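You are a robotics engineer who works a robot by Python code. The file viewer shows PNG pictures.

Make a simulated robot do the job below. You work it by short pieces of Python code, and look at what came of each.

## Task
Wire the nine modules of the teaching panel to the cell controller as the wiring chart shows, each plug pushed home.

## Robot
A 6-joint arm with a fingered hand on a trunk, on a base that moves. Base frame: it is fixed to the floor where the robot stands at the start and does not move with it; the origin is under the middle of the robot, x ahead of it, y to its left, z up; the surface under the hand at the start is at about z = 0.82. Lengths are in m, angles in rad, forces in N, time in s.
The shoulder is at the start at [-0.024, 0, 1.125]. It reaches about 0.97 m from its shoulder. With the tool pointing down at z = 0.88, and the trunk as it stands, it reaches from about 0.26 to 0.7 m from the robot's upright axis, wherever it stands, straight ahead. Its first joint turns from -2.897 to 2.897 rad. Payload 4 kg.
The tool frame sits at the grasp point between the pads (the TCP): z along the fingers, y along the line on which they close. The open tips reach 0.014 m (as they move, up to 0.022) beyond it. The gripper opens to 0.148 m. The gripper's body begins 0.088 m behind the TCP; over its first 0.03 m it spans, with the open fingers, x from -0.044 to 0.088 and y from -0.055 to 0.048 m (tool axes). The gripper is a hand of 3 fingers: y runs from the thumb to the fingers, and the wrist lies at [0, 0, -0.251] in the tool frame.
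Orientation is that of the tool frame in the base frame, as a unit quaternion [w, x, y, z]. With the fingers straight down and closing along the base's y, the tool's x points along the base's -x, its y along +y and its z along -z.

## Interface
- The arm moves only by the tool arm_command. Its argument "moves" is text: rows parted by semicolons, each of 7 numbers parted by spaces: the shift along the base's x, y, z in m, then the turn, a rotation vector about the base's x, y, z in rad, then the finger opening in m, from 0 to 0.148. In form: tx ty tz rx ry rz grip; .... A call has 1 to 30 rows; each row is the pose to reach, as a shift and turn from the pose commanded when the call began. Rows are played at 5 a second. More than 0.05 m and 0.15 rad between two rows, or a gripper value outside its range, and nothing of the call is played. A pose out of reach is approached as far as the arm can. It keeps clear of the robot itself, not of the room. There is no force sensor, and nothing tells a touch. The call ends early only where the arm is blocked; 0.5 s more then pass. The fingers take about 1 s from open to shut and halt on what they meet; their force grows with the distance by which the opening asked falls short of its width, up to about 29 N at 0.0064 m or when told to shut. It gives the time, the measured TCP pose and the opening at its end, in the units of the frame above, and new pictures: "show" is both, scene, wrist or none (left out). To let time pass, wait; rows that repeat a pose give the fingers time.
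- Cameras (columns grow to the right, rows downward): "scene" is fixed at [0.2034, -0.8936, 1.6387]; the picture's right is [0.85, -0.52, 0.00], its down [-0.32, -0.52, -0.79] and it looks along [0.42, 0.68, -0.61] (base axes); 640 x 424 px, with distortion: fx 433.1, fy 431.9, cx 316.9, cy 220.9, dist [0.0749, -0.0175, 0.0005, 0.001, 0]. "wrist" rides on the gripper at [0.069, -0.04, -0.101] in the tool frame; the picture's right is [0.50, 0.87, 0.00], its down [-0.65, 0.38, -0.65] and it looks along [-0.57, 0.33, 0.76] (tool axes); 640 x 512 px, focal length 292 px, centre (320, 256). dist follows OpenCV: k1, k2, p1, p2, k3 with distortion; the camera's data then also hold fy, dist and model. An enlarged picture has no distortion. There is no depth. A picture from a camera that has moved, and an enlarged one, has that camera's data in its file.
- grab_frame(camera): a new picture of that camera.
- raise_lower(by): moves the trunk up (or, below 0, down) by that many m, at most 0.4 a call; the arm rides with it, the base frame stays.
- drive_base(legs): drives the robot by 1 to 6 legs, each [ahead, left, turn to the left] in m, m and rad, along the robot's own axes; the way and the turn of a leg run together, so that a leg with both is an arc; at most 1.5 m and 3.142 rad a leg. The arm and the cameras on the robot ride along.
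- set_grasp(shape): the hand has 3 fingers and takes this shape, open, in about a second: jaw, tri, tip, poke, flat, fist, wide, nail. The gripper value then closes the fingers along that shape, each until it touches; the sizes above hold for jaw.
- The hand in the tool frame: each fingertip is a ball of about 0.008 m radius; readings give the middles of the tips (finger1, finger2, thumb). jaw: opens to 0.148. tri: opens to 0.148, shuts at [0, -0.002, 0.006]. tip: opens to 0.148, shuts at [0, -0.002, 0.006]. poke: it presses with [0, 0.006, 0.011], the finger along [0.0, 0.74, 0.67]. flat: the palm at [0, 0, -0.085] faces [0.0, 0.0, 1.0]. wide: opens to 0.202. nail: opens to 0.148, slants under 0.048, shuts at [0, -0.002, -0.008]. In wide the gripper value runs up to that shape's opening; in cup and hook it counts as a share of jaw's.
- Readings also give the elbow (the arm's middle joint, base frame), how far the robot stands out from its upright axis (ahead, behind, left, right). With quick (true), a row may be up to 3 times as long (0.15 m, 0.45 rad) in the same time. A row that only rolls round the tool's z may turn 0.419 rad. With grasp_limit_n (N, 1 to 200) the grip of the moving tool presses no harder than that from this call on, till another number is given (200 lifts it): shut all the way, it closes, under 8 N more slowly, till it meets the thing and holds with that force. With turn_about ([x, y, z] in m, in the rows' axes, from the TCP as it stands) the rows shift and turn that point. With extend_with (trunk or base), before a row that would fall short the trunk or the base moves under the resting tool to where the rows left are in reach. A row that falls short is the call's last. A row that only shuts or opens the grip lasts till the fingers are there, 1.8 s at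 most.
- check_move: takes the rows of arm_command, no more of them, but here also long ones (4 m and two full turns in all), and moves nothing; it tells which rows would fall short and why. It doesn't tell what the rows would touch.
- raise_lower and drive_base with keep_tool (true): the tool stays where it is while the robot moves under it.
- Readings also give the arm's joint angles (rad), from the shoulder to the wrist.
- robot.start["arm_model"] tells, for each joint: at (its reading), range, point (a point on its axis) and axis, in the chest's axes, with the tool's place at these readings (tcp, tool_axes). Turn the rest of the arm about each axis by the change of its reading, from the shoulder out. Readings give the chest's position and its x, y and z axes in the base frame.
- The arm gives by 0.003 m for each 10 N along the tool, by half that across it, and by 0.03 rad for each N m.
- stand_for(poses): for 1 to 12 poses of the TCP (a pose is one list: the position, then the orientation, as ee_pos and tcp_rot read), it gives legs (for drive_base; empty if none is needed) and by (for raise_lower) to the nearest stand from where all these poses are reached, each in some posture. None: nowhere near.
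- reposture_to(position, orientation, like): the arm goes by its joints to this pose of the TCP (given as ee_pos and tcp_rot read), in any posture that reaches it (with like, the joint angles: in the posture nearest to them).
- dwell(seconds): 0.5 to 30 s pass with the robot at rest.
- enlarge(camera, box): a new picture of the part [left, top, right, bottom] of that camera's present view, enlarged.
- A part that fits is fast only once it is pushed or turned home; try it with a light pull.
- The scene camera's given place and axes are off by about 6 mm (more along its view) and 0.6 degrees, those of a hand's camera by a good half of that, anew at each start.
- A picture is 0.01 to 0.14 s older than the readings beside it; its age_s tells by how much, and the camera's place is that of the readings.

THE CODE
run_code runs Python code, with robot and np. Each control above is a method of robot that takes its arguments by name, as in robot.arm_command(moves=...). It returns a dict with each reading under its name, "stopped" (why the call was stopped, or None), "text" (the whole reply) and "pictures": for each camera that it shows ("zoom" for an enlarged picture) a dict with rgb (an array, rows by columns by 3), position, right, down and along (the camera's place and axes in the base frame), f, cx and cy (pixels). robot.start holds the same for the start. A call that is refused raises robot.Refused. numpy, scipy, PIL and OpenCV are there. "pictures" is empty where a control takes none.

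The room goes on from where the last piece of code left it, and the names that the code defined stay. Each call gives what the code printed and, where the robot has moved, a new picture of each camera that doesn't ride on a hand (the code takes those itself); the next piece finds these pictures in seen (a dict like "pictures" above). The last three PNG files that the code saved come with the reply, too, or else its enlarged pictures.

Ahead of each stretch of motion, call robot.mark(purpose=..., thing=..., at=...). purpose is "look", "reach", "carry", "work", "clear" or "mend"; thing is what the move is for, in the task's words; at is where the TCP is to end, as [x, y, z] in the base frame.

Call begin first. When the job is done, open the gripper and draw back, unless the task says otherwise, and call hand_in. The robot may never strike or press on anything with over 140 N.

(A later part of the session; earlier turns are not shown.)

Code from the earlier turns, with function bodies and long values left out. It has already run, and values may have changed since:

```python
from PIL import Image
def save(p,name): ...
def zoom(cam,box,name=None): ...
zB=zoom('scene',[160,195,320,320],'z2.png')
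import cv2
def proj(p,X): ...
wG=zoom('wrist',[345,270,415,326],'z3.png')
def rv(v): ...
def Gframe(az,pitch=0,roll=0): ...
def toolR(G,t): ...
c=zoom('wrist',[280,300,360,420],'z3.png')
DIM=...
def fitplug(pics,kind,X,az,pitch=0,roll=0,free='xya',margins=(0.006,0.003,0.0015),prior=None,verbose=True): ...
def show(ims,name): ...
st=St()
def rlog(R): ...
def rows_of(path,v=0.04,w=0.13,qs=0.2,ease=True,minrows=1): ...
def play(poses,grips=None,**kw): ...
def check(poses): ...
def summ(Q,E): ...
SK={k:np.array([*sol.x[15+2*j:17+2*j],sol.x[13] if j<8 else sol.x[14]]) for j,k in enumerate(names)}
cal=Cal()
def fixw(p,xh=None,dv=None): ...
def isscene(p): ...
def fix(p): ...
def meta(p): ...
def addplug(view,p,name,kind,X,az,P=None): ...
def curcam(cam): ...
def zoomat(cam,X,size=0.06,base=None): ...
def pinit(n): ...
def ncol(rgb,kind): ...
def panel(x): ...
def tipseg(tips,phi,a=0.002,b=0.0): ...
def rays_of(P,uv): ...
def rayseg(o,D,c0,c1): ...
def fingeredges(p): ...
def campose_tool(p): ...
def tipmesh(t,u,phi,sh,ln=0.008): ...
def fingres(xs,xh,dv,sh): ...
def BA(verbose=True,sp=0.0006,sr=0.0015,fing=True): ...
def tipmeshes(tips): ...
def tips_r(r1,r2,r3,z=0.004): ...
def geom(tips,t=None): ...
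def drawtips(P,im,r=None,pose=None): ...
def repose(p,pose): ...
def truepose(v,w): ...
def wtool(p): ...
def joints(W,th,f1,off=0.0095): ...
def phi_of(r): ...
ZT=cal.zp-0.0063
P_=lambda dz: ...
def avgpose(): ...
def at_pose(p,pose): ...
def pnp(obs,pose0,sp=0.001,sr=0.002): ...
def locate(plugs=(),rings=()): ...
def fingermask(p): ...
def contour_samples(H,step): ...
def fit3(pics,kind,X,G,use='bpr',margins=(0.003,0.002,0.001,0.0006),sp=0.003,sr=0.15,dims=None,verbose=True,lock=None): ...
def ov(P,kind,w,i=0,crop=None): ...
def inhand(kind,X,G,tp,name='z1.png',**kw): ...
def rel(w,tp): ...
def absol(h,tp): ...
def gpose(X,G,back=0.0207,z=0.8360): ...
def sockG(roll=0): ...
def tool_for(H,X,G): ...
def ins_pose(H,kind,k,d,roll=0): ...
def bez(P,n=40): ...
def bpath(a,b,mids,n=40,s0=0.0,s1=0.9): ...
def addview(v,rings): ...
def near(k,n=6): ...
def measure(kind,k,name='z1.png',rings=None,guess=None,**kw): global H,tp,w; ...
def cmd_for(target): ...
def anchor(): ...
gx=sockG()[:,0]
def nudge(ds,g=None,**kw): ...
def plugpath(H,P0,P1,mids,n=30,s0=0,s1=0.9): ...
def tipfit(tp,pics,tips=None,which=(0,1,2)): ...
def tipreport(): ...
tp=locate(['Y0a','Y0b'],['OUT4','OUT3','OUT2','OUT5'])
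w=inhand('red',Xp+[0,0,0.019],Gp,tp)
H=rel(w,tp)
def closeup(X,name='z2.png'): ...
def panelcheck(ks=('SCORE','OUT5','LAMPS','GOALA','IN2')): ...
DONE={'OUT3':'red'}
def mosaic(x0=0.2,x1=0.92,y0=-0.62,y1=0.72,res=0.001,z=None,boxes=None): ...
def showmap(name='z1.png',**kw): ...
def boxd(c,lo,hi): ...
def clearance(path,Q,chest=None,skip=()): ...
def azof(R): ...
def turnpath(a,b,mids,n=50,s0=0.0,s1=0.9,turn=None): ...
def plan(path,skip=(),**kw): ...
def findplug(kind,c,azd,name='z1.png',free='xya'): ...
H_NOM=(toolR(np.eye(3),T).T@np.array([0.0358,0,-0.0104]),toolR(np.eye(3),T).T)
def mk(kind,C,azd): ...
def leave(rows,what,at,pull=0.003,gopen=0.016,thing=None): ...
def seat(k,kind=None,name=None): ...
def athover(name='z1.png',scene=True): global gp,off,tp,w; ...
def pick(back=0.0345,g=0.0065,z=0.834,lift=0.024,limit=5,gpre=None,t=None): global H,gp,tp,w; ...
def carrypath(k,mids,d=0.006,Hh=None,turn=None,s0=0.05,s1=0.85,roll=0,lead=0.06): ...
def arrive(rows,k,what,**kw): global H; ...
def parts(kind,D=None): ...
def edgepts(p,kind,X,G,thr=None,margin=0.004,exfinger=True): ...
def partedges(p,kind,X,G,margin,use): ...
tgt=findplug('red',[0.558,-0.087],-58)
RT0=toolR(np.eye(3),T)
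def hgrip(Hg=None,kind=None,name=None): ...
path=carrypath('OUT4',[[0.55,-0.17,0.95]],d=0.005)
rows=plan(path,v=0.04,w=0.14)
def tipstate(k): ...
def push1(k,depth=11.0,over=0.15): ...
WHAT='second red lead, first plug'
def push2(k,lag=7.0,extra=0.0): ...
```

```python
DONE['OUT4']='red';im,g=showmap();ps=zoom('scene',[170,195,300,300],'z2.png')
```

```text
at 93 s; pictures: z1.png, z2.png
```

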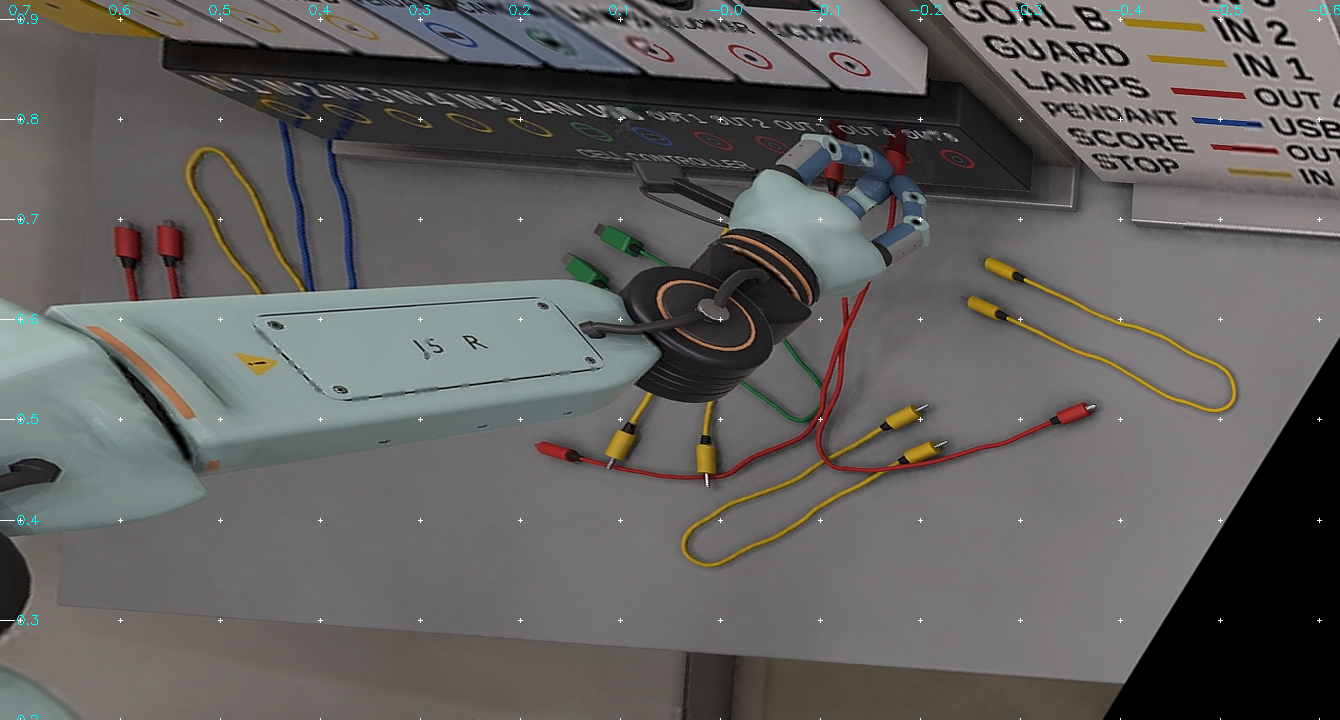

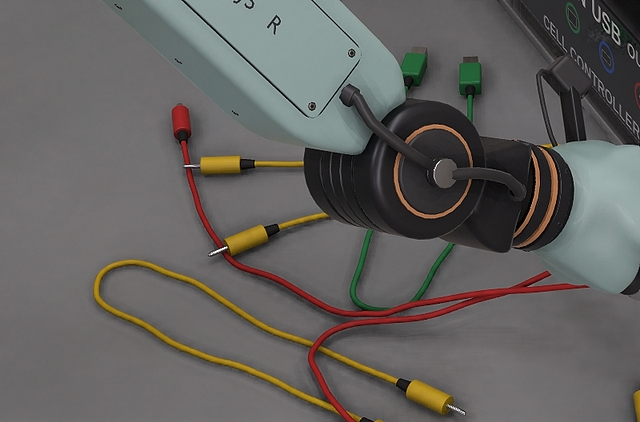

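```python
print(wG['f'])
WG=fixw(wG,dv=cal.dv['w0']);ZBs=fix(zB)
DIM['green'].update(L=0.03,w=0.017,h=0.014)
ims=[]
for c_,a_ in(([0.651,0.138],28),([0.673,0.100],33)):
    X=np.r_[c_,ZT+0.007]+0.015*Gframe(np.radians(a_))[:,0]
    w_=fitplug([WG,ZBs],'green',X,np.radians(a_),free='xyzaLWH',margins=(0.008,0.004,0.002,0.001))
DIM['green'].update(L=round(w_['L'],4),w=round(w_['W'],4),h=round(w_['H'],4))
w_=fit3([WG,ZBs],'green',w_['X'],w_['G'],use='bpr',dims=['L','w','h','pl','pw','ph'],margins=(0.002,0.002,0.001,0.0006),lock=[3,4])
DIM['green'].update({k:w_['D'][k] for k in('L','w','h','pl','pw','ph')})
show([ov(WG,'green',w_,0,100),ov(ZBs,'green',w_,1,50)],'z1.png')
def rectify(P,k,half=0.016,res_=0.0001):
    G=sockG();a_=np.arange(-half,half,res_);A,B=np.meshgrid(a_,a_);uv=proj(P,SK[k]-A[...,None]*G[:,1]-B[...,None]*G[:,2]).astype(np.float32)-0.5
    return cv2.remap(np.asarray(P['rgb']).astype(np.uint8),uv[...,0],uv[...,1],cv2.INTER_CUBIC)
C0=fixw(c,dv=cal.dv['w0'])
show([np.clip(rectify(P_x,k).astype(float)*gn,0,255).astype(np.uint8) for P_x,k,gn in((C0,'LAN',2),(C0,'USB',2),(fix(zoomat('scene',SK['CAMERA'])),'CAMERA',1),(fix(zoomat('scene',SK['PENDANT'])),'PENDANT',1))],'z2.png')
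```

```text
2667.0
green front [0.6581 0.1402 0.8269] az 25.9 pitch 0.0 roll 0.0 med res mm 0.05 [264, 70] {'L': np.float64(0.0269), 'W': np.float64(0.01623), 'H': np.float64(0.01268)}
green front [0.6773 0.1027 0.8275] az 34.4 pitch 0.0 roll 0.0 med res mm 0.06 [301, 63] {'L': np.float64(0.0267), 'W': np.float64(0.01639), 'H': np.float64(0.01231)}
green front [0.6773 0.1026 0.8274] az 34.3 pitch -0.0 roll -0.0 res 0.06 [[138, 51, 14, 0], [39, 17, 2, 0]] sd mm [0.39 0.07 0.22] deg [0.  0.  0.2] {'L': np.float64(0.0265), 'w': np.float64(0.01666), 'h': np.float64(0.01288), 'pl': np.float64(0.0115), 'pw': np.float64(0.01151), 'ph': np.float64(0.00696)}
at 93 s; pictures: z1.png, z2.png
```

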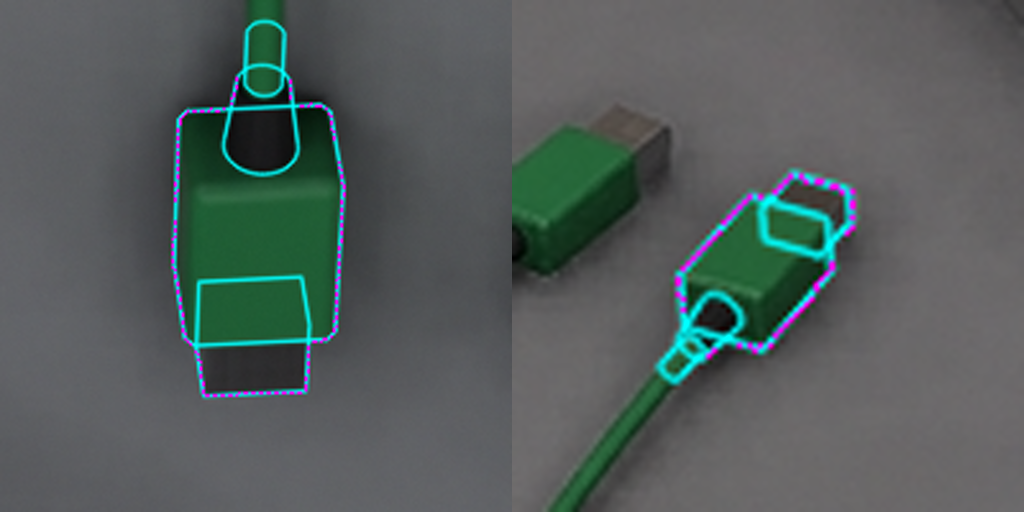

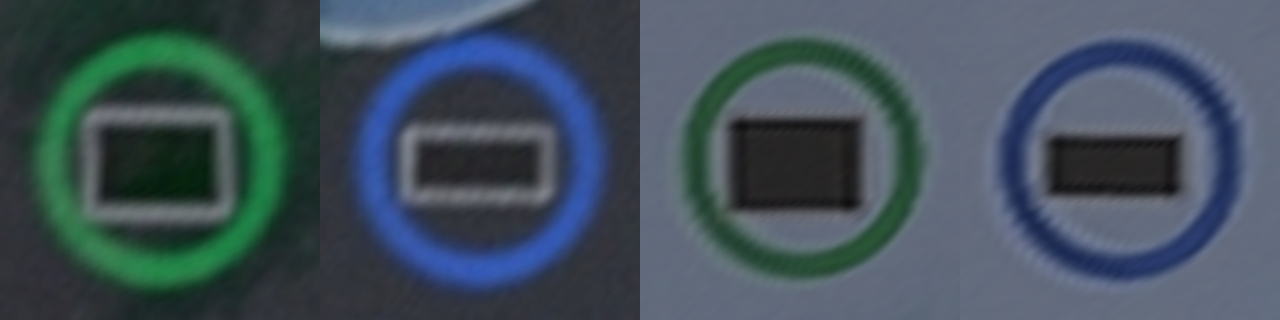

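```python
DIM['green'].update(L=0.0266,w=0.0166,h=0.0129,pl=0.0115,pw=0.0116,ph=0.0078)
tgt=findplug('green',[0.679,0.100],66)
gp=gpose(tgt['X'],tgt['G'],back=0.0345,z=0.834);hov=(gp[0]+[0,0,0.018],gp[1]);print(gp[0])
def unloaded(pull=0.003):
    return (st.p+((tp[0]-st.p)@gx-0.002-pull)*gx,st.R)
a0=unloaded()
path=turnpath(a0,hov,[a0[0]-0.06*gx+[0,0,0.06],[0.58,-0.1,0.99],hov[0]+[-0.02,-0.02,0.11]],s0=0.15,s1=0.85)
_q=st.r['joint angles'];rows=plan(path,skip=['OUT4']);print(check(rows))
```

```text
green front [0.685  0.1102 0.8273] az 61.6 pitch -0.0 roll -0.0 res 0.06 [[76, 0, 3, 0]] sd mm [0.17 0.08 0.01] deg [0.  0.  0.3] {}
[0.6686 0.0798 0.834 ]
q start [23, 47, 0, 93, -40, -28, 88] end [10, 59, 0, 74, -99, -54, 108] min|q6| 28 limit margin 40 ikerr 0.0000
clear {'panel': (0.014, 'tips', 0.0), 'board': (0.054, 'tips', 0.0), 'plugs': (0.018, 'knuckle', 0.0), 'table': (0.045, 'palm', 1.0)}
14 rows
every row is in reach
fingertips at the last pose, as now bent (base frame): [[0.671, 0.085, 0.855], [0.677, 0.076, 0.844], [0.662, 0.085, 0.845]]
at 93 s; pictures: scene, z1.png
```

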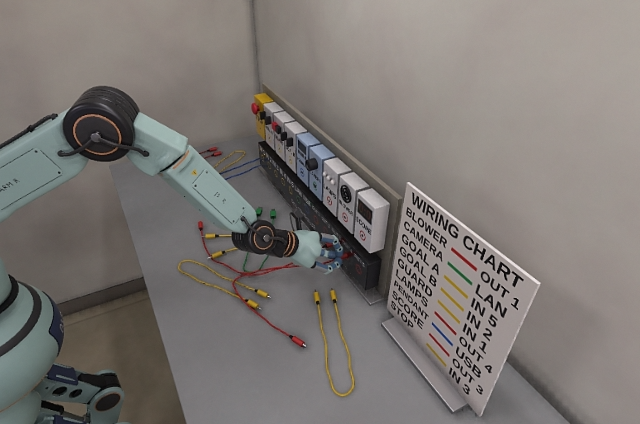

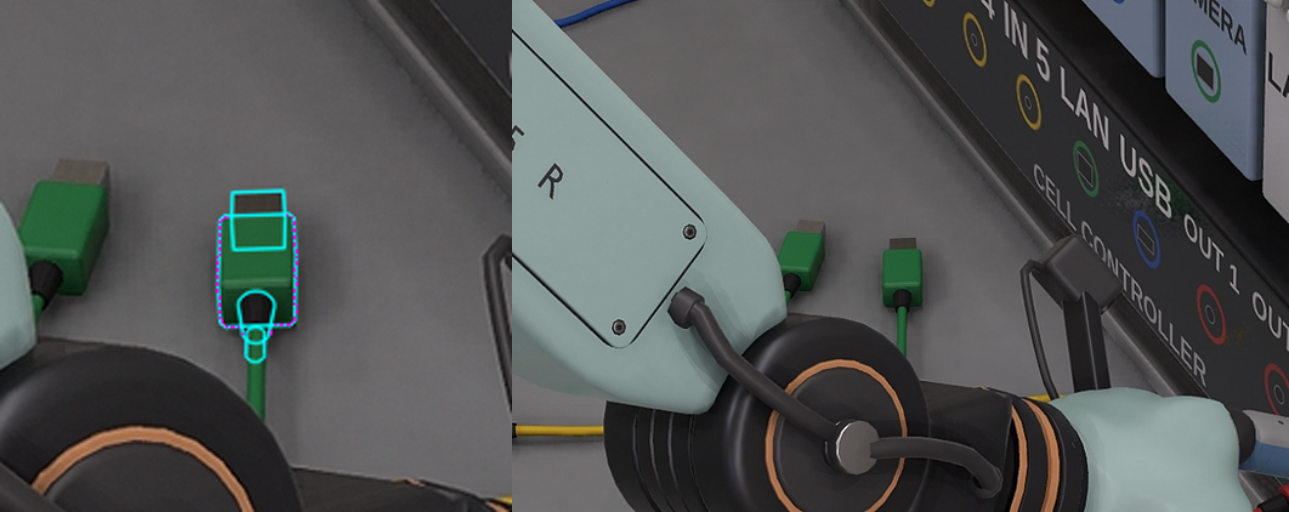

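```python
def leave(rows,k,what,at,gopen=0.016,purpose='reach'):
    robot.mark(purpose='work',thing='plug in %s: light pull'%k,at=[float(x) for x in a0[0]])
    play([((st.p+a0[0])/2,st.R),a0]);robot.mark(purpose=purpose,thing=what,at=[float(x) for x in at])
    return play([a0]+rows,[gopen]*(len(rows)+1))
WHAT='green lead, first plug'
r=leave(rows,'OUT4',WHAT,gp[0])
seat('OUT4',name='z2.png');athover();save(curcam('wrist'),'z3.png')
```

```text
t 93.7 stopped: None pos [ 0.6812 -0.2325  0.9097] err mm [-0.4  1.5  1.2] deg [ 0.07  0.12 -0.1 ] gap 0.0079 q [23, 46, 0, 93, -40, -28, 89]
t 97.3 stopped: None pos [0.6689 0.0819 0.8515] err mm [ 0.3  2.1 -0.5] deg [ 0.   -0.1   0.15] gap 0.0164 q [10, 59, 0, 75, -99, -54, 107]
OUT4 front gap mm -0.15 [98, 0, 21, 0]
green front [0.6837 0.1114 0.8273] az 63.5 pitch 0.0 roll -0.0 res 0.03 [[108, 0, 16, 0]] sd mm [0.14 0.09 0.01] deg [0.  0.  0.2] {}
green front [0.6834 0.1116 0.8273] az 61.5 pitch 0.0 roll -0.0 res 0.00 [[0, 0, 1, 0]] sd mm [3.   2.83 0.01] deg [0.  0.  4.5] {}
green front [0.6848 0.1104 0.8273] az 63.4 pitch 0.0 roll -0.0 res 0.04 [[108, 0, 16, 0]] sd mm [0.14 0.09 0.01] deg [0.  0.  0.2] {}
true-cmd [1.  0.1 0.1]
tips rel plug mm [[-20.0, -0.1, 33.9], [-33.5, -13.6, 14.4], [-33.2, 13.4, 14.8]]
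at 97 s; pictures: scene, z2.png, z1.png, z3.png
```

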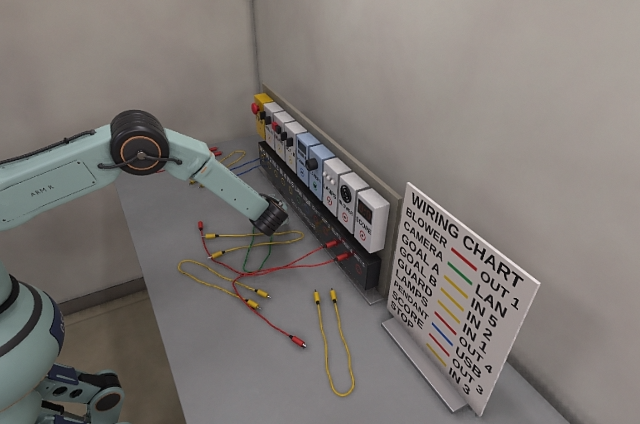

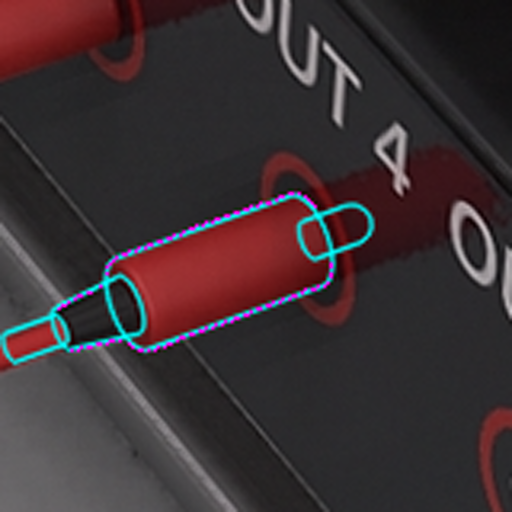

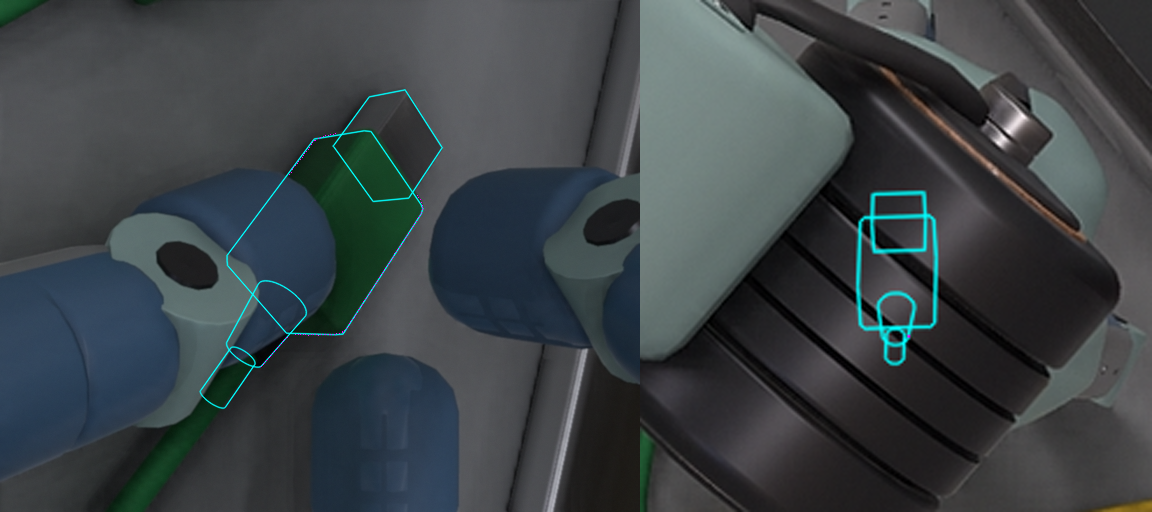

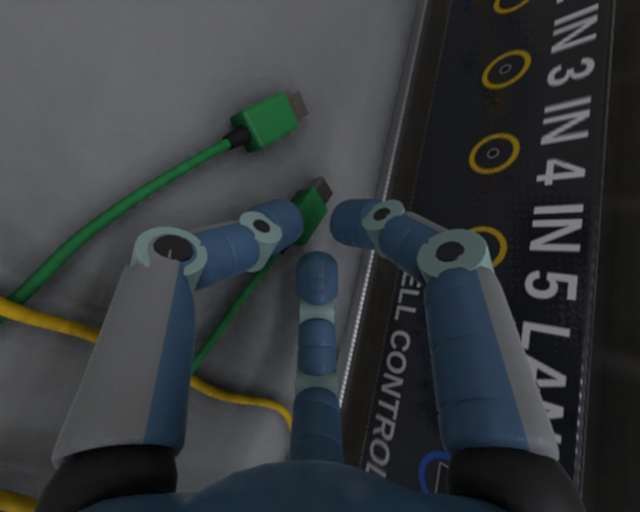

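```python
def pick(back=0.0345,g=0.007,z=0.834,lift=0.02,limit=2.5,t=None):
    global gp
    X,G=w['X'].copy(),Gframe(w['a']);gp=gpose(X,G,back=back,z=z);gpre=st.g
    if t: gp=(gp[0],toolR(G,t))
    return [P_(z_) for z_ in[0.010,0.0035,0.001,0,0,0,0.005,lift]],[gpre,gpre,(gpre+g)/2,g]+[g]*4
def pick_and_carry(k,mids,d=0.006,limit=2.5,dry=False,v=0.042,wv=0.14,turn=None,s0=0.05,s1=0.85,lead=0.05,**kw):
    global H,rows
    P1,G1=pick(**kw);kind=tgt['kind'];Hn=(H_NOM[0]+RT0.T@np.array([DIM[kind]['L']-0.028+(0.0007 if 'w' in DIM[kind] else 0),0,0]),H_NOM[1])
    e_=ins_pose(Hn,kind,k,d)
    path=turnpath(P1[-1],e_,[P1[-1][0]+[0,0,0.04]]+[np.array(m) for m in mids]+[e_[0]-lead*sockG()[:,0]+[0,0,0.008]],s0=s0,s1=s1,turn=turn,n=60)
    rows=plan(path,v=v,w=wv);print(check(P1[-1:]+rows).split('\n')[0])
    if dry: return
    play(P1[:6],G1[:6],grasp_limit_n=limit);print(st.r['fingertips'])
    robot.mark(purpose='carry',thing=WHAT+' to '+k,at=[float(x) for x in e_[0]])
    r=play(P1[6:]+rows);print(r['fingertips']);H=Hn
    e=measure(kind,k,margins=(0.005,0.004,0.003,0.002,0.001,0.0006),use='bpr');anchor();return e
pick_and_carry('LAN',[[0.645,0.06,0.915]],dry=True,lead=0.03)
```

```text
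q start [10, 59, 0, 74, -101, -55, 108] end [-7, 43, 0, 102, 20, -29, 48] min|q6| 29 limit margin 39 ikerr 0.0000
clear {'panel': (0.029, 'tips', 1.0), 'knobs': (0.057, 'wrist', 0.05), 'table': (0.047, 'palm', 0.0)}
13 rows
every row is in reach
at 97 s; pictures: scene
```

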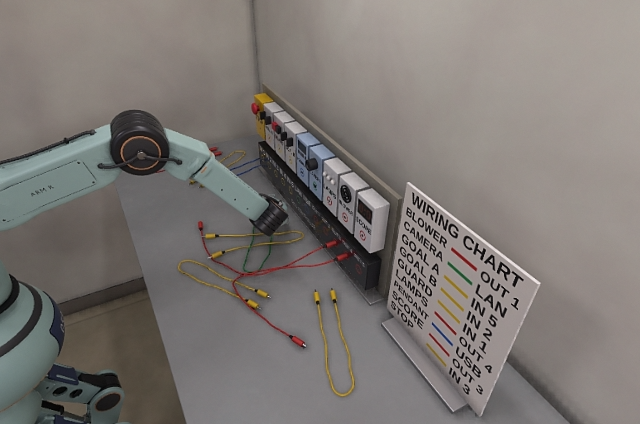

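```python
def plan(path,skip=(),qs=0.26,**kw):
    rows,Q,E=rows_of(path,qs=qs,**kw);summ(Q,E);b=clearance(path,Q,skip=skip);print(len(rows),'rows');return rows
e=pick_and_carry('LAN',[[0.645,0.06,0.915]],lead=0.03);closeup(w['X']+0.006*gx)
```

```text
q start [10, 59, 0, 74, -101, -55, 108] end [-7, 43, 0, 102, 20, -29, 48] min|q6| 29 limit margin 39 ikerr 0.0000
clear {'panel': (0.029, 'tips', 1.0), 'knobs': (0.057, 'wrist', 0.05), 'table': (0.047, 'palm', 0.0)}
12 rows
every row is in reach
t 98.7 stopped: None pos [0.6681 0.0789 0.8366] err mm [-0.2 -0.6  2.6] deg [ 0.27 -0.16 -0.12] gap 0.0085 q [10, 62, 0, 72, -100, -55, 107]
[[0.0078, 0.0055, 0.0047], [-0.0099, 0.0072, 0.0052], [0.0, -0.0104, 0.0049]]
t 101.8 stopped: None pos [0.6888 0.0476 0.9065] err mm [1.2 0.2 0.4] deg [0.05 0.13 0.17] gap 0.0076 q [-7, 43, 0, 101, 20, -29, 48]
[[0.0068, 0.0045, 0.0058], [-0.0081, 0.0057, 0.0059], [-0.0006, -0.0116, 0.0041]]
true [0.6894 0.0473 0.9073] true-cmd mm [ 1.8  -0.06  1.28] [0.01 0.05 0.18] 4
green front [0.7276 0.0471 0.8969] az 1.8 pitch -1.8 roll -0.7 res 0.10 [[63, 71, 5, 0], [43, 38, 0, 0]] sd mm [0.14 0.06 0.07] deg [1.4 0.4 0.3] {}
tips rel plug mm [[-29.4, -0.1, 13.0], [-36.7, -7.8, 2.4], [-37.4, 11.2, 1.8]]
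TIP rel socket mm [-1.22  3.88  0.93] front gap 12.65 roll,pitch(down+),yaw [-0.7  1.7  6.1]
at 102 s; pictures: scene, z1.png, z2.png
```

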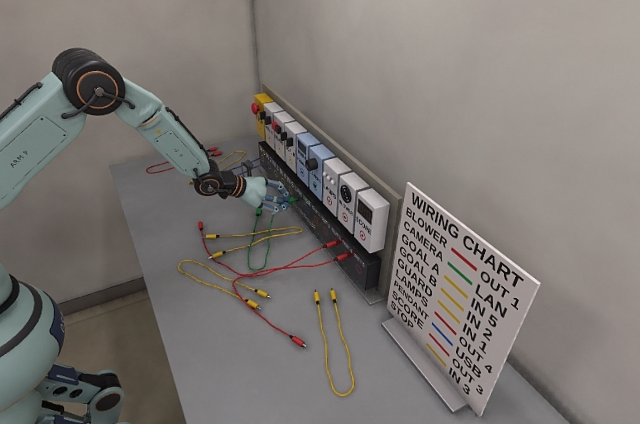

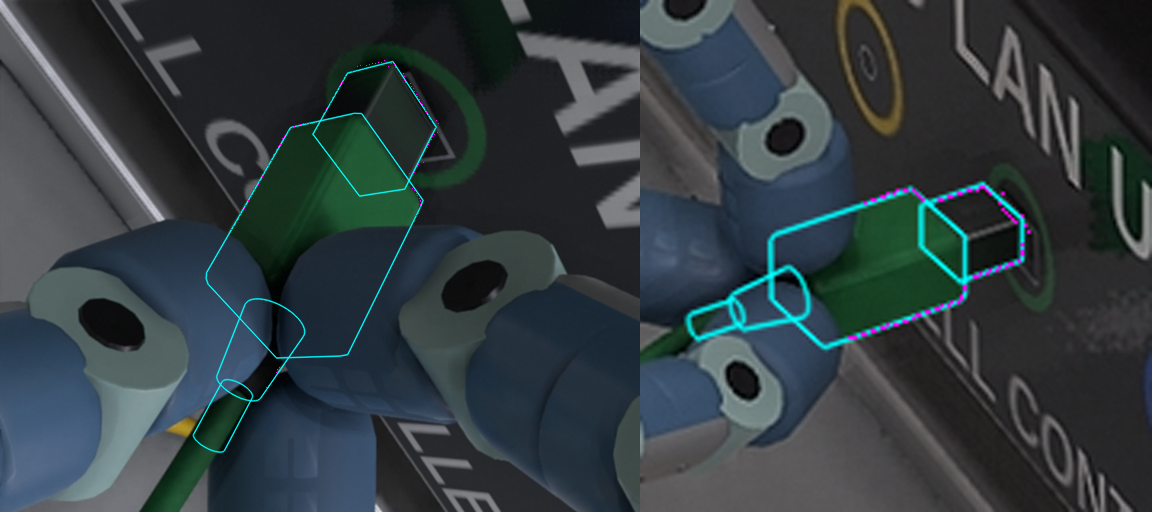

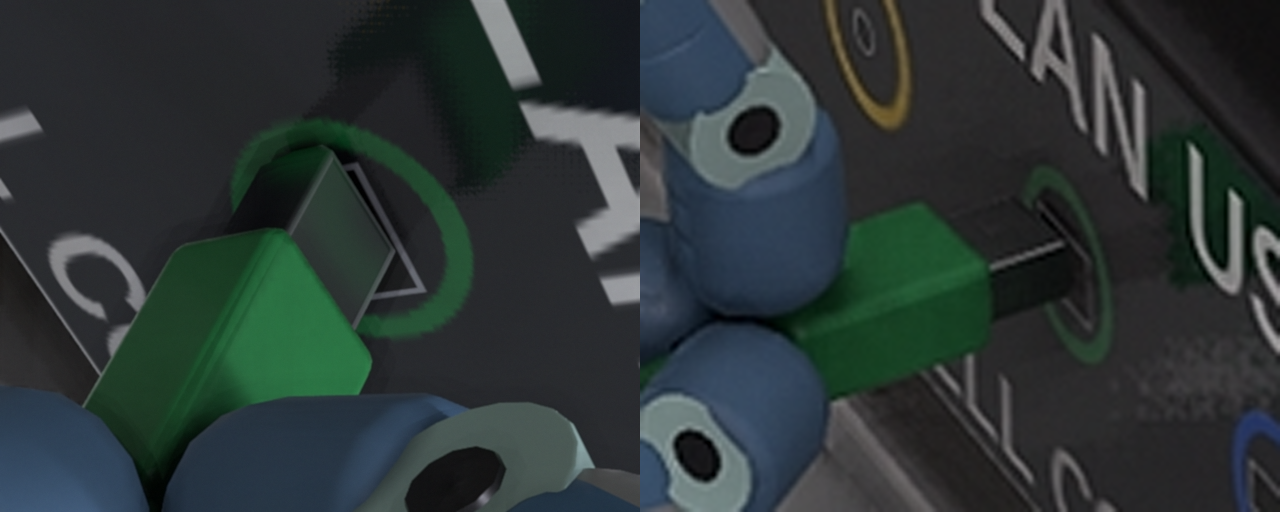

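```python
w2_=inhand('green',w['X'],w['G'],tp,'z2.png',dims=['w','h','pl','pw','ph'],margins=(0.001,0.0006,0.0005))
def align(k,d=0.002,gain=1.1,**kw):
    kind=tgt['kind'];G0=sockG();a_=rlog(G0.T@w['G']);Gt=G0@rv(-a_*(gain-1))
    if 'r' in DIM[kind]: Gt=Gt@rv([a_[0]*gain,0,0])
    tip0=w['X']+DIM[kind]['pl']*w['G'][:,0];tip1=SK[k]-d*G0[:,0]
    rows_=[]
    n=max(2,int(np.ceil(np.linalg.norm(a_)/0.07)))
    for s_ in np.linspace(0,1,n+1)[1:]:
        G_=w['G']@rv(rlog(w['G'].T@Gt)*s_);tip=tip0+(tip1-tip0)*s_
        rows_.append(cmd_for(tool_for(H,tip-DIM[kind]['pl']*G_[:,0],G_)))
    r=play(rows_);print(r['fingertips']);e=measure(kind,k,use='bpr',**kw);anchor();return e
e=align('LAN');closeup(w['X']+0.008*gx)
```

```text
green front [0.7274 0.047  0.897 ] az 1.5 pitch -1.7 roll 0.7 res 0.08 [[62, 77, 5, 0], [43, 42, 0, 0]] sd mm [0.21 0.06 0.08] deg [1.2 0.4 0.3] {'w': np.float64(0.01652), 'h': np.float64(0.01304), 'pl': np.float64(0.01208), 'pw': np.float64(0.01222), 'ph': np.float64(0.00729)}
tips rel plug mm [[-29.2, 0.0, 13.0], [-36.5, -7.9, 2.6], [-37.3, 11.0, 1.5]]
t 102.5 stopped: None pos [0.6875 0.0493 0.9047] err mm [ 1.  -0.   1.2] deg [-0.09 -0.02  0.08] gap 0.0076 q [-10, 44, 0, 101, 33, -34, 42]
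[[0.0068, 0.0045, 0.0058], [-0.0081, 0.0057, 0.0059], [-0.0006, -0.0116, 0.0041]]
true [0.6881 0.0493 0.9049] true-cmd mm [ 1.59 -0.05  1.45] [-0.21  0.09  0.06] 3
green front [0.7266 0.045  0.8956] az -4.3 pitch -0.4 roll 1.0 res 0.07 [[64, 65, 8, 0], [49, 29, 0, 0]] sd mm [0.1  0.06 0.07] deg [1.  0.3 0.3] {}
tips rel plug mm [[-29.7, -0.0, 12.9], [-37.0, -7.8, 2.4], [-37.5, 11.2, 1.4]]
TIP rel socket mm [-2.01  0.49 -0.12] front gap 13.51 roll,pitch(down+),yaw [ 1.   0.4 -0. ]
at 102 s; pictures: scene, z1.png, z2.png
```

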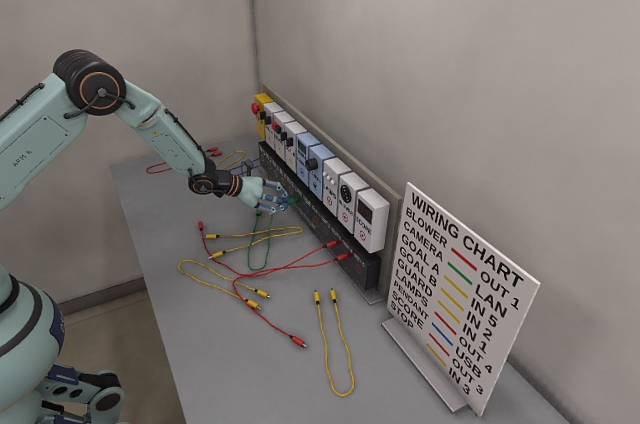

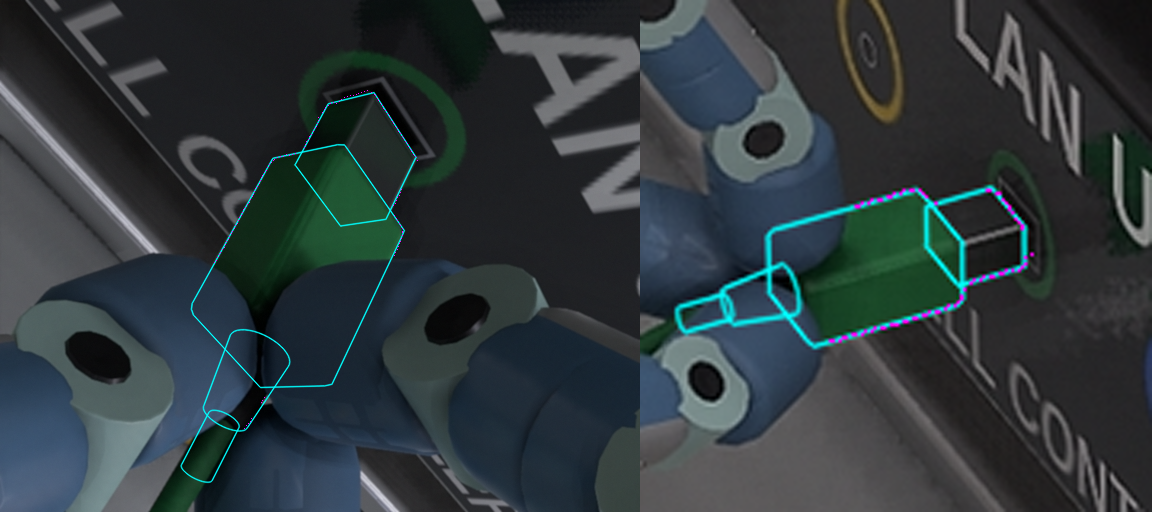

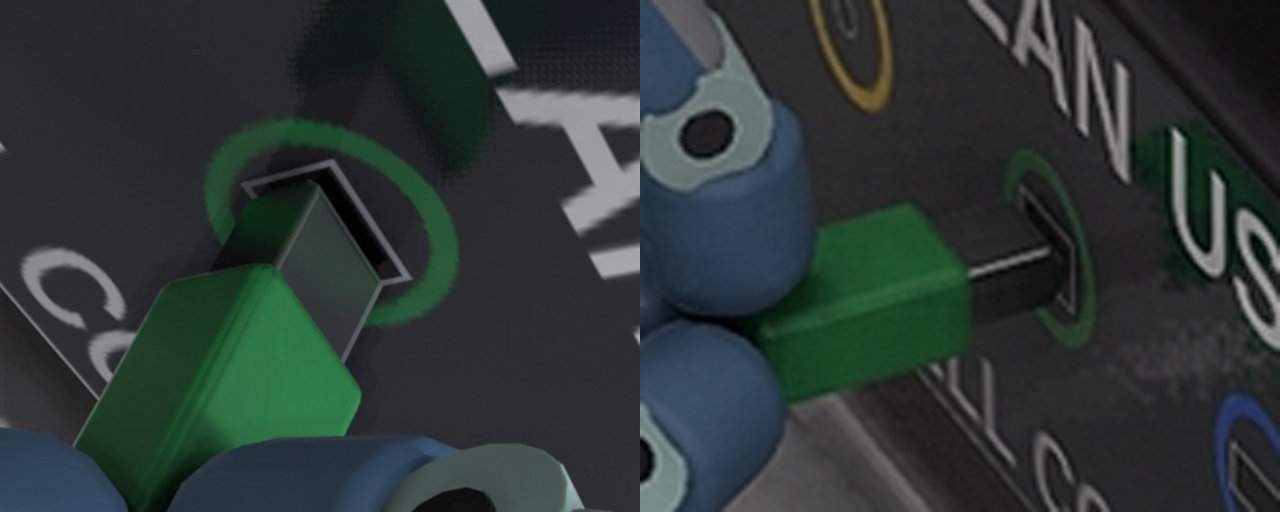

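```python
DIM['green'].update(pl=0.0119,pw=0.0118,ph=0.0078,h=0.013,w=0.0165)
push1('LAN',depth=10,over=0.2);closeup(SK['LAN'])
```

```text
t 103.7 stopped: None pos [0.6967 0.0474 0.9046] err mm [-1.3 -0.5  1.1] deg [-0.27  0.18  0.09] gap 0.0084 q [-10, 45, 0, 99, 34, -32, 41]
[[0.0066, 0.0036, 0.0037], [-0.0091, 0.0063, 0.0049], [-0.0006, -0.0116, 0.0041]]
true [0.6966 0.0481 0.9049] true-cmd mm [-1.44  0.13  1.42] [-0.35  0.17  0.1 ] 3
green front [0.7335 0.044  0.8959] az -4.3 pitch 1.5 roll 2.8 res 0.07 [[55, 0, 4, 0], [45, 0, 0, 0]] sd mm [0.17 0.13 0.16] deg [1.9 0.6 0.5] {}
tips rel plug mm [[-29.7, 1.3, 14.1], [-36.6, -8.6, 3.6], [-35.9, 11.2, 1.9]]
TIP rel socket mm [ 5.38 -0.02  0.57] front gap 6.52 roll,pitch(down+),yaw [ 2.8 -1.5  0. ]
at 104 s; pictures: scene, z1.png, z2.png
```

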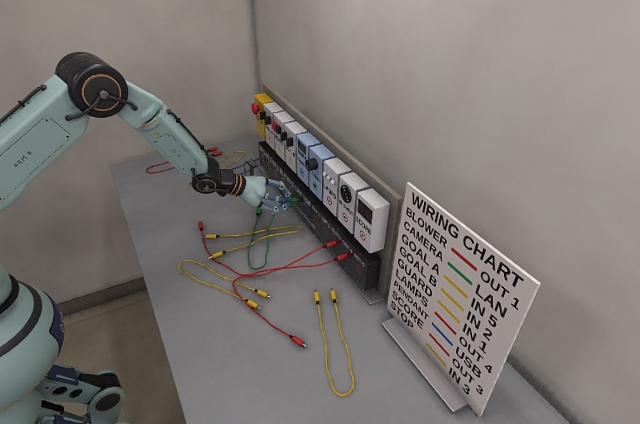

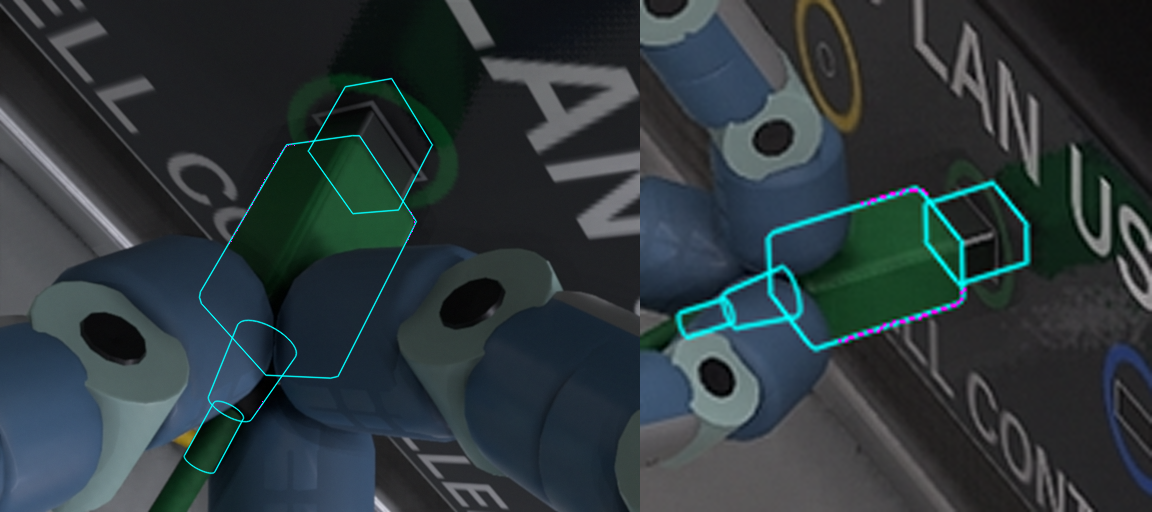

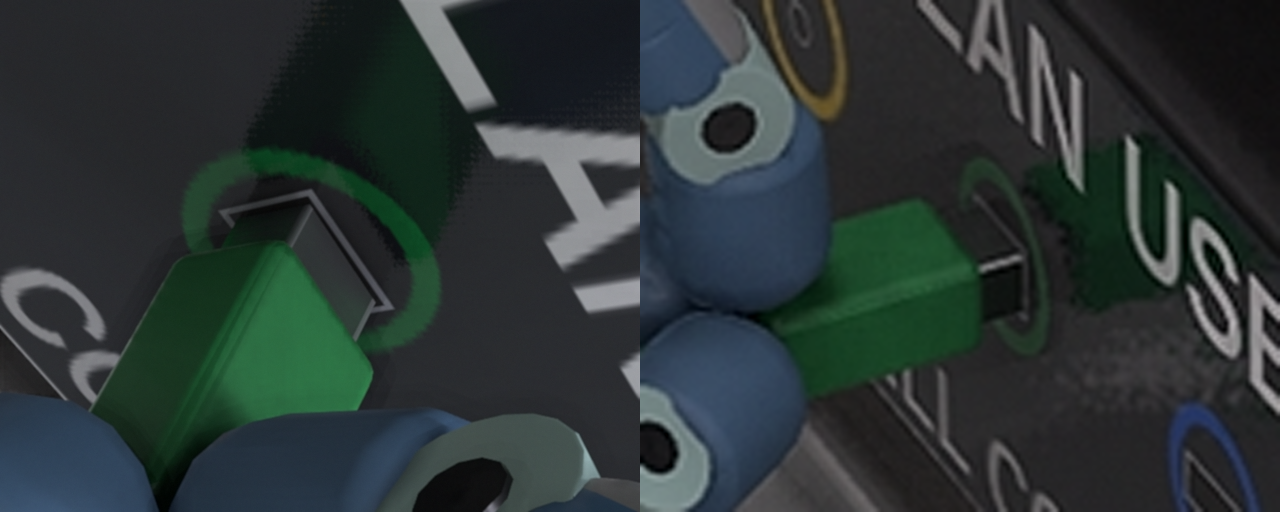

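```python
FREE=1.6
def push1(k,depth=11.0,over=0.15):
    global FREE
    FREE=(tp[0]-st.p)@sockG()[:,0]*1000
    tip,tail=tipstate(k);d=-tip[0];c=-tip[1:]*(1+over);s=-tail[1:];kind=tgt['kind']
    robot.mark(purpose='work',thing=WHAT+' into '+k,at=[float(x) for x in ins_pose(H,kind,k,-DIM[kind]['pl'])[0]])
    rows=[[max(0,d-2.0),c[0],c[1]],[d+0.5,c[0],c[1]],[d+4,(c[0]+s[0])/2,c[1]],[d+depth,s[0],(c[1]+s[1])/2]]
    r=nudge(rows,grasp_limit_n=5);print(r['fingertips']);measure(kind,k,use='br',guess=(SK[k]-(DIM[kind]['pl']-0.005)*sockG()[:,0],sockG()),margins=(0.005,0.004,0.003,0.002,0.001,0.0006))
    print('lag %.1f'%(FREE-(tp[0]-st.p)@sockG()[:,0]*1000))
def push2(k,lag=7.0,extra=0.0):
    kind=tgt['kind'];tip,tail=tipstate(k);s=-tail[1:];rem=DIM[kind]['pl']*1000+0.6-tip[0];now=FREE-(tp[0]-st.p)@sockG()[:,0]*1000
    tot=rem+max(0,lag-now)+0.6+extra;print('advance',round(tot,1),'tail',np.round(s,1))
    r=nudge([[tot*0.45,s[0]*0.6,s[1]*0.5],[tot*0.8,s[0],s[1]],[tot,s[0],s[1]]]);print(r['fingertips'])
    measure(kind,k,use='br',guess=(SK[k]+0.0003*sockG()[:,0],sockG()),margins=(0.003,0.002,0.001,0.0006));closeup(SK[k])
    print('lag %.1f'%(FREE-(tp[0]-st.p)@sockG()[:,0]*1000))
push2('LAN')
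```

```text
advance 11.7 tail [0.  0.6]
t 104.8 stopped: None pos [0.7027 0.0475 0.9047] err mm [-7.   0.4  0.7] deg [-0.19  0.44  0.09] gap 0.0094 q [-9, 46, 0, 97, 35, -31, 39]
[[0.0047, 0.0029, 0.0033], [-0.0104, 0.0057, 0.0053], [-0.0006, -0.0116, 0.0041]]
true [0.7037 0.0477 0.9055] true-cmd mm [-5.99  0.59  1.46] [-0.29  0.57  0.1 ] 4
green front [0.74   0.0435 0.8958] az -4.3 pitch 0.3 roll 3.9 res 0.06 [[43, 0, 3, 0], [41, 0, 0, 0]] sd mm [0.21 0.15 0.15] deg [2.  0.7 0.6] {}
tips rel plug mm [[-30.8, 1.4, 12.7], [-36.5, -8.6, 2.3], [-35.4, 11.2, 1.7]]
TIP rel socket mm [11.88  0.02  0.17] front gap 0.02 roll,pitch(down+),yaw [ 3.9 -0.3 -0.1]
lag 7.6
at 105 s; pictures: scene, z1.png, z2.png
```

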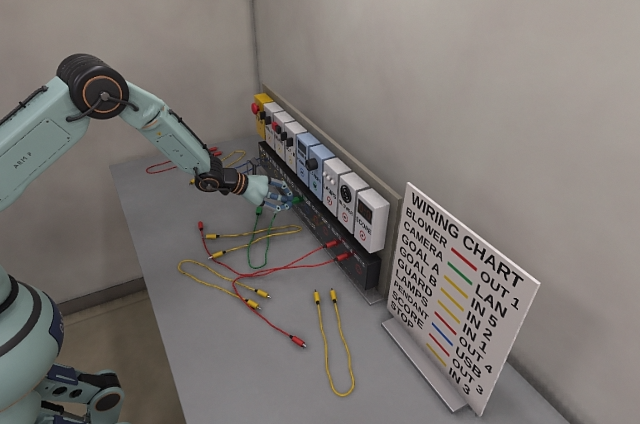

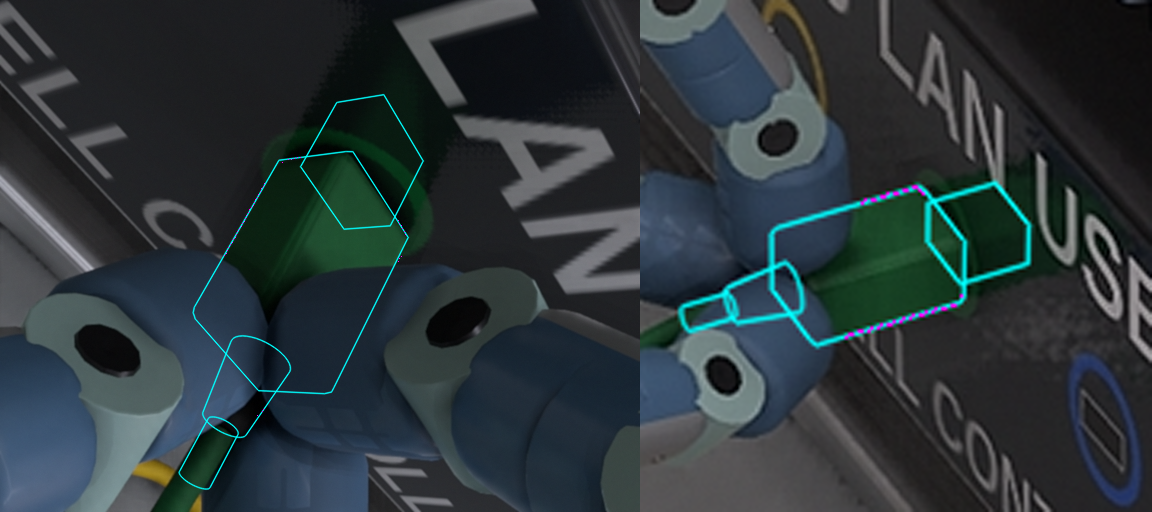

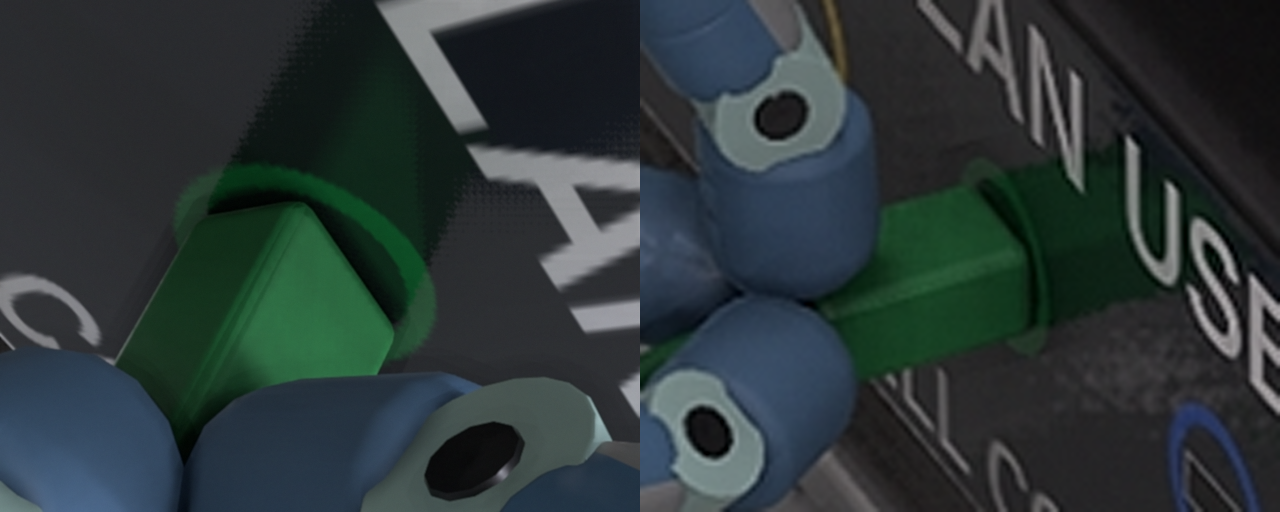

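```python
X0=w['X'].copy();t0=tp[0].copy();r=nudge([[2,0,0]]);measure('green','LAN',use='br',guess=(w['X'],w['G']),margins=(0.002,0.001,0.0006));print((w['X']-X0)@gx*1000,(tp[0]-t0)@gx*1000)
DONE['LAN']='green';im,g=showmap('z2.png')
```

```text
t 105.1 stopped: None pos [0.7029 0.0475 0.905 ] err mm [-8.8  0.6  1. ] deg [-0.19  0.65  0.31] gap 0.0089 q [-9, 46, 0, 97, 35, -31, 39]
true [0.7038 0.0476 0.9058] true-cmd mm [-7.85  0.7   1.78] [-0.28  0.61  0.17] 3
green front [0.74   0.0435 0.8959] az -4.4 pitch 0.8 roll 4.0 res 0.07 [[44, 0, 6, 0], [42, 0, 0, 0]] sd mm [0.24 0.13 0.15] deg [2.  0.6 0.5] {}
tips rel plug mm [[-29.4, 1.5, 12.5], [-36.4, -8.6, 2.9], [-35.2, 11.2, 2.2]]
TIP rel socket mm [11.9   0.    0.37] front gap 0.00 roll,pitch(down+),yaw [ 4.  -0.8 -0.1]
0.018670842989852377 0.13457399083486934
at 105 s; pictures: scene, z1.png, z2.png
```

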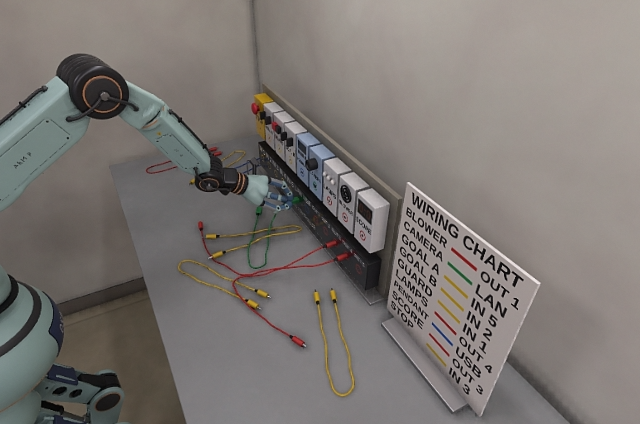

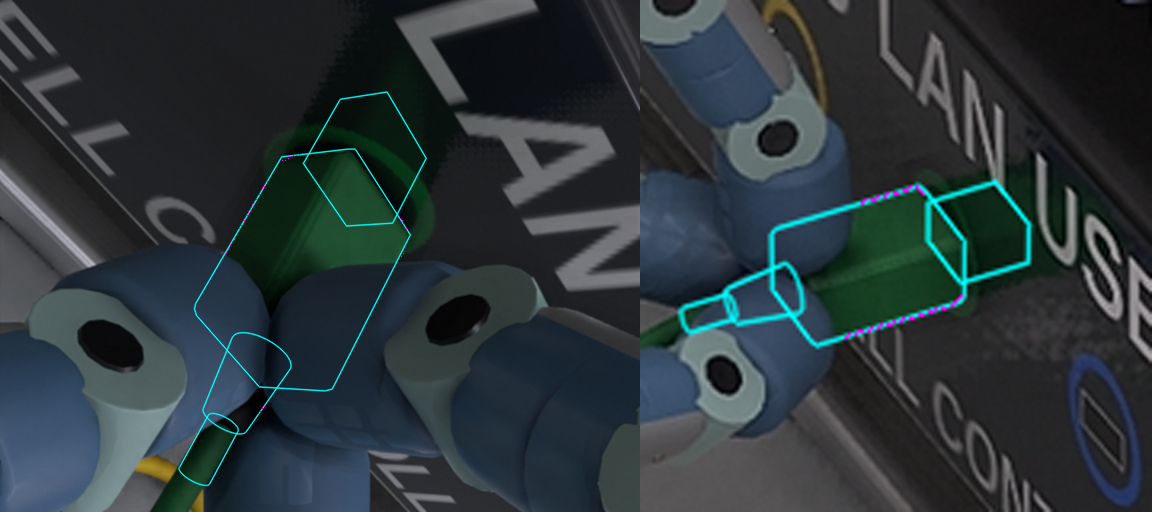

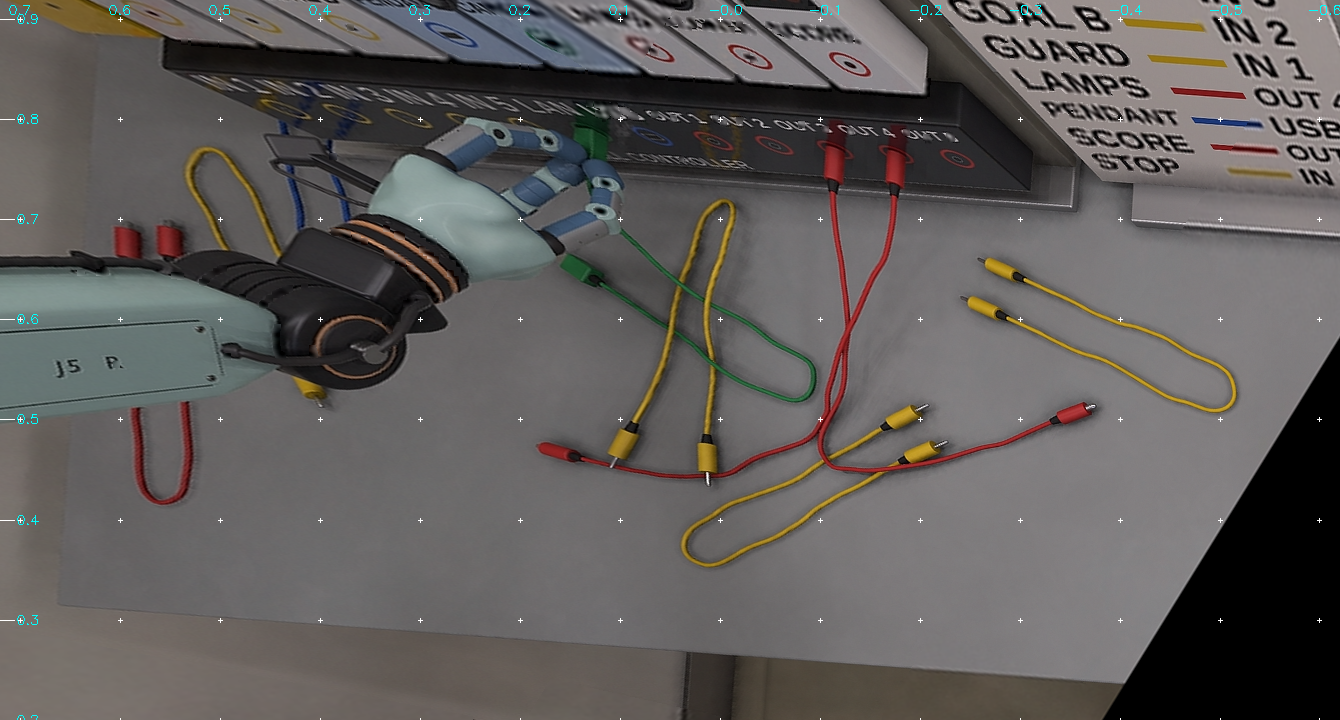

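```python
names=[n for n,v in globals().items() if callable(v) and getattr(v,'__module__',None) in (None,'__main__',globals().get('__name__')) and not n.startswith('_')]
showmap('z1.png',y0=-0.55,y1=0.8)
p=zoom('scene',[0,0,640,424]);Image.fromarray(p['rgb']).save('z2.png')
```

```text
at 105 s; pictures: z1.png, z2.png
```

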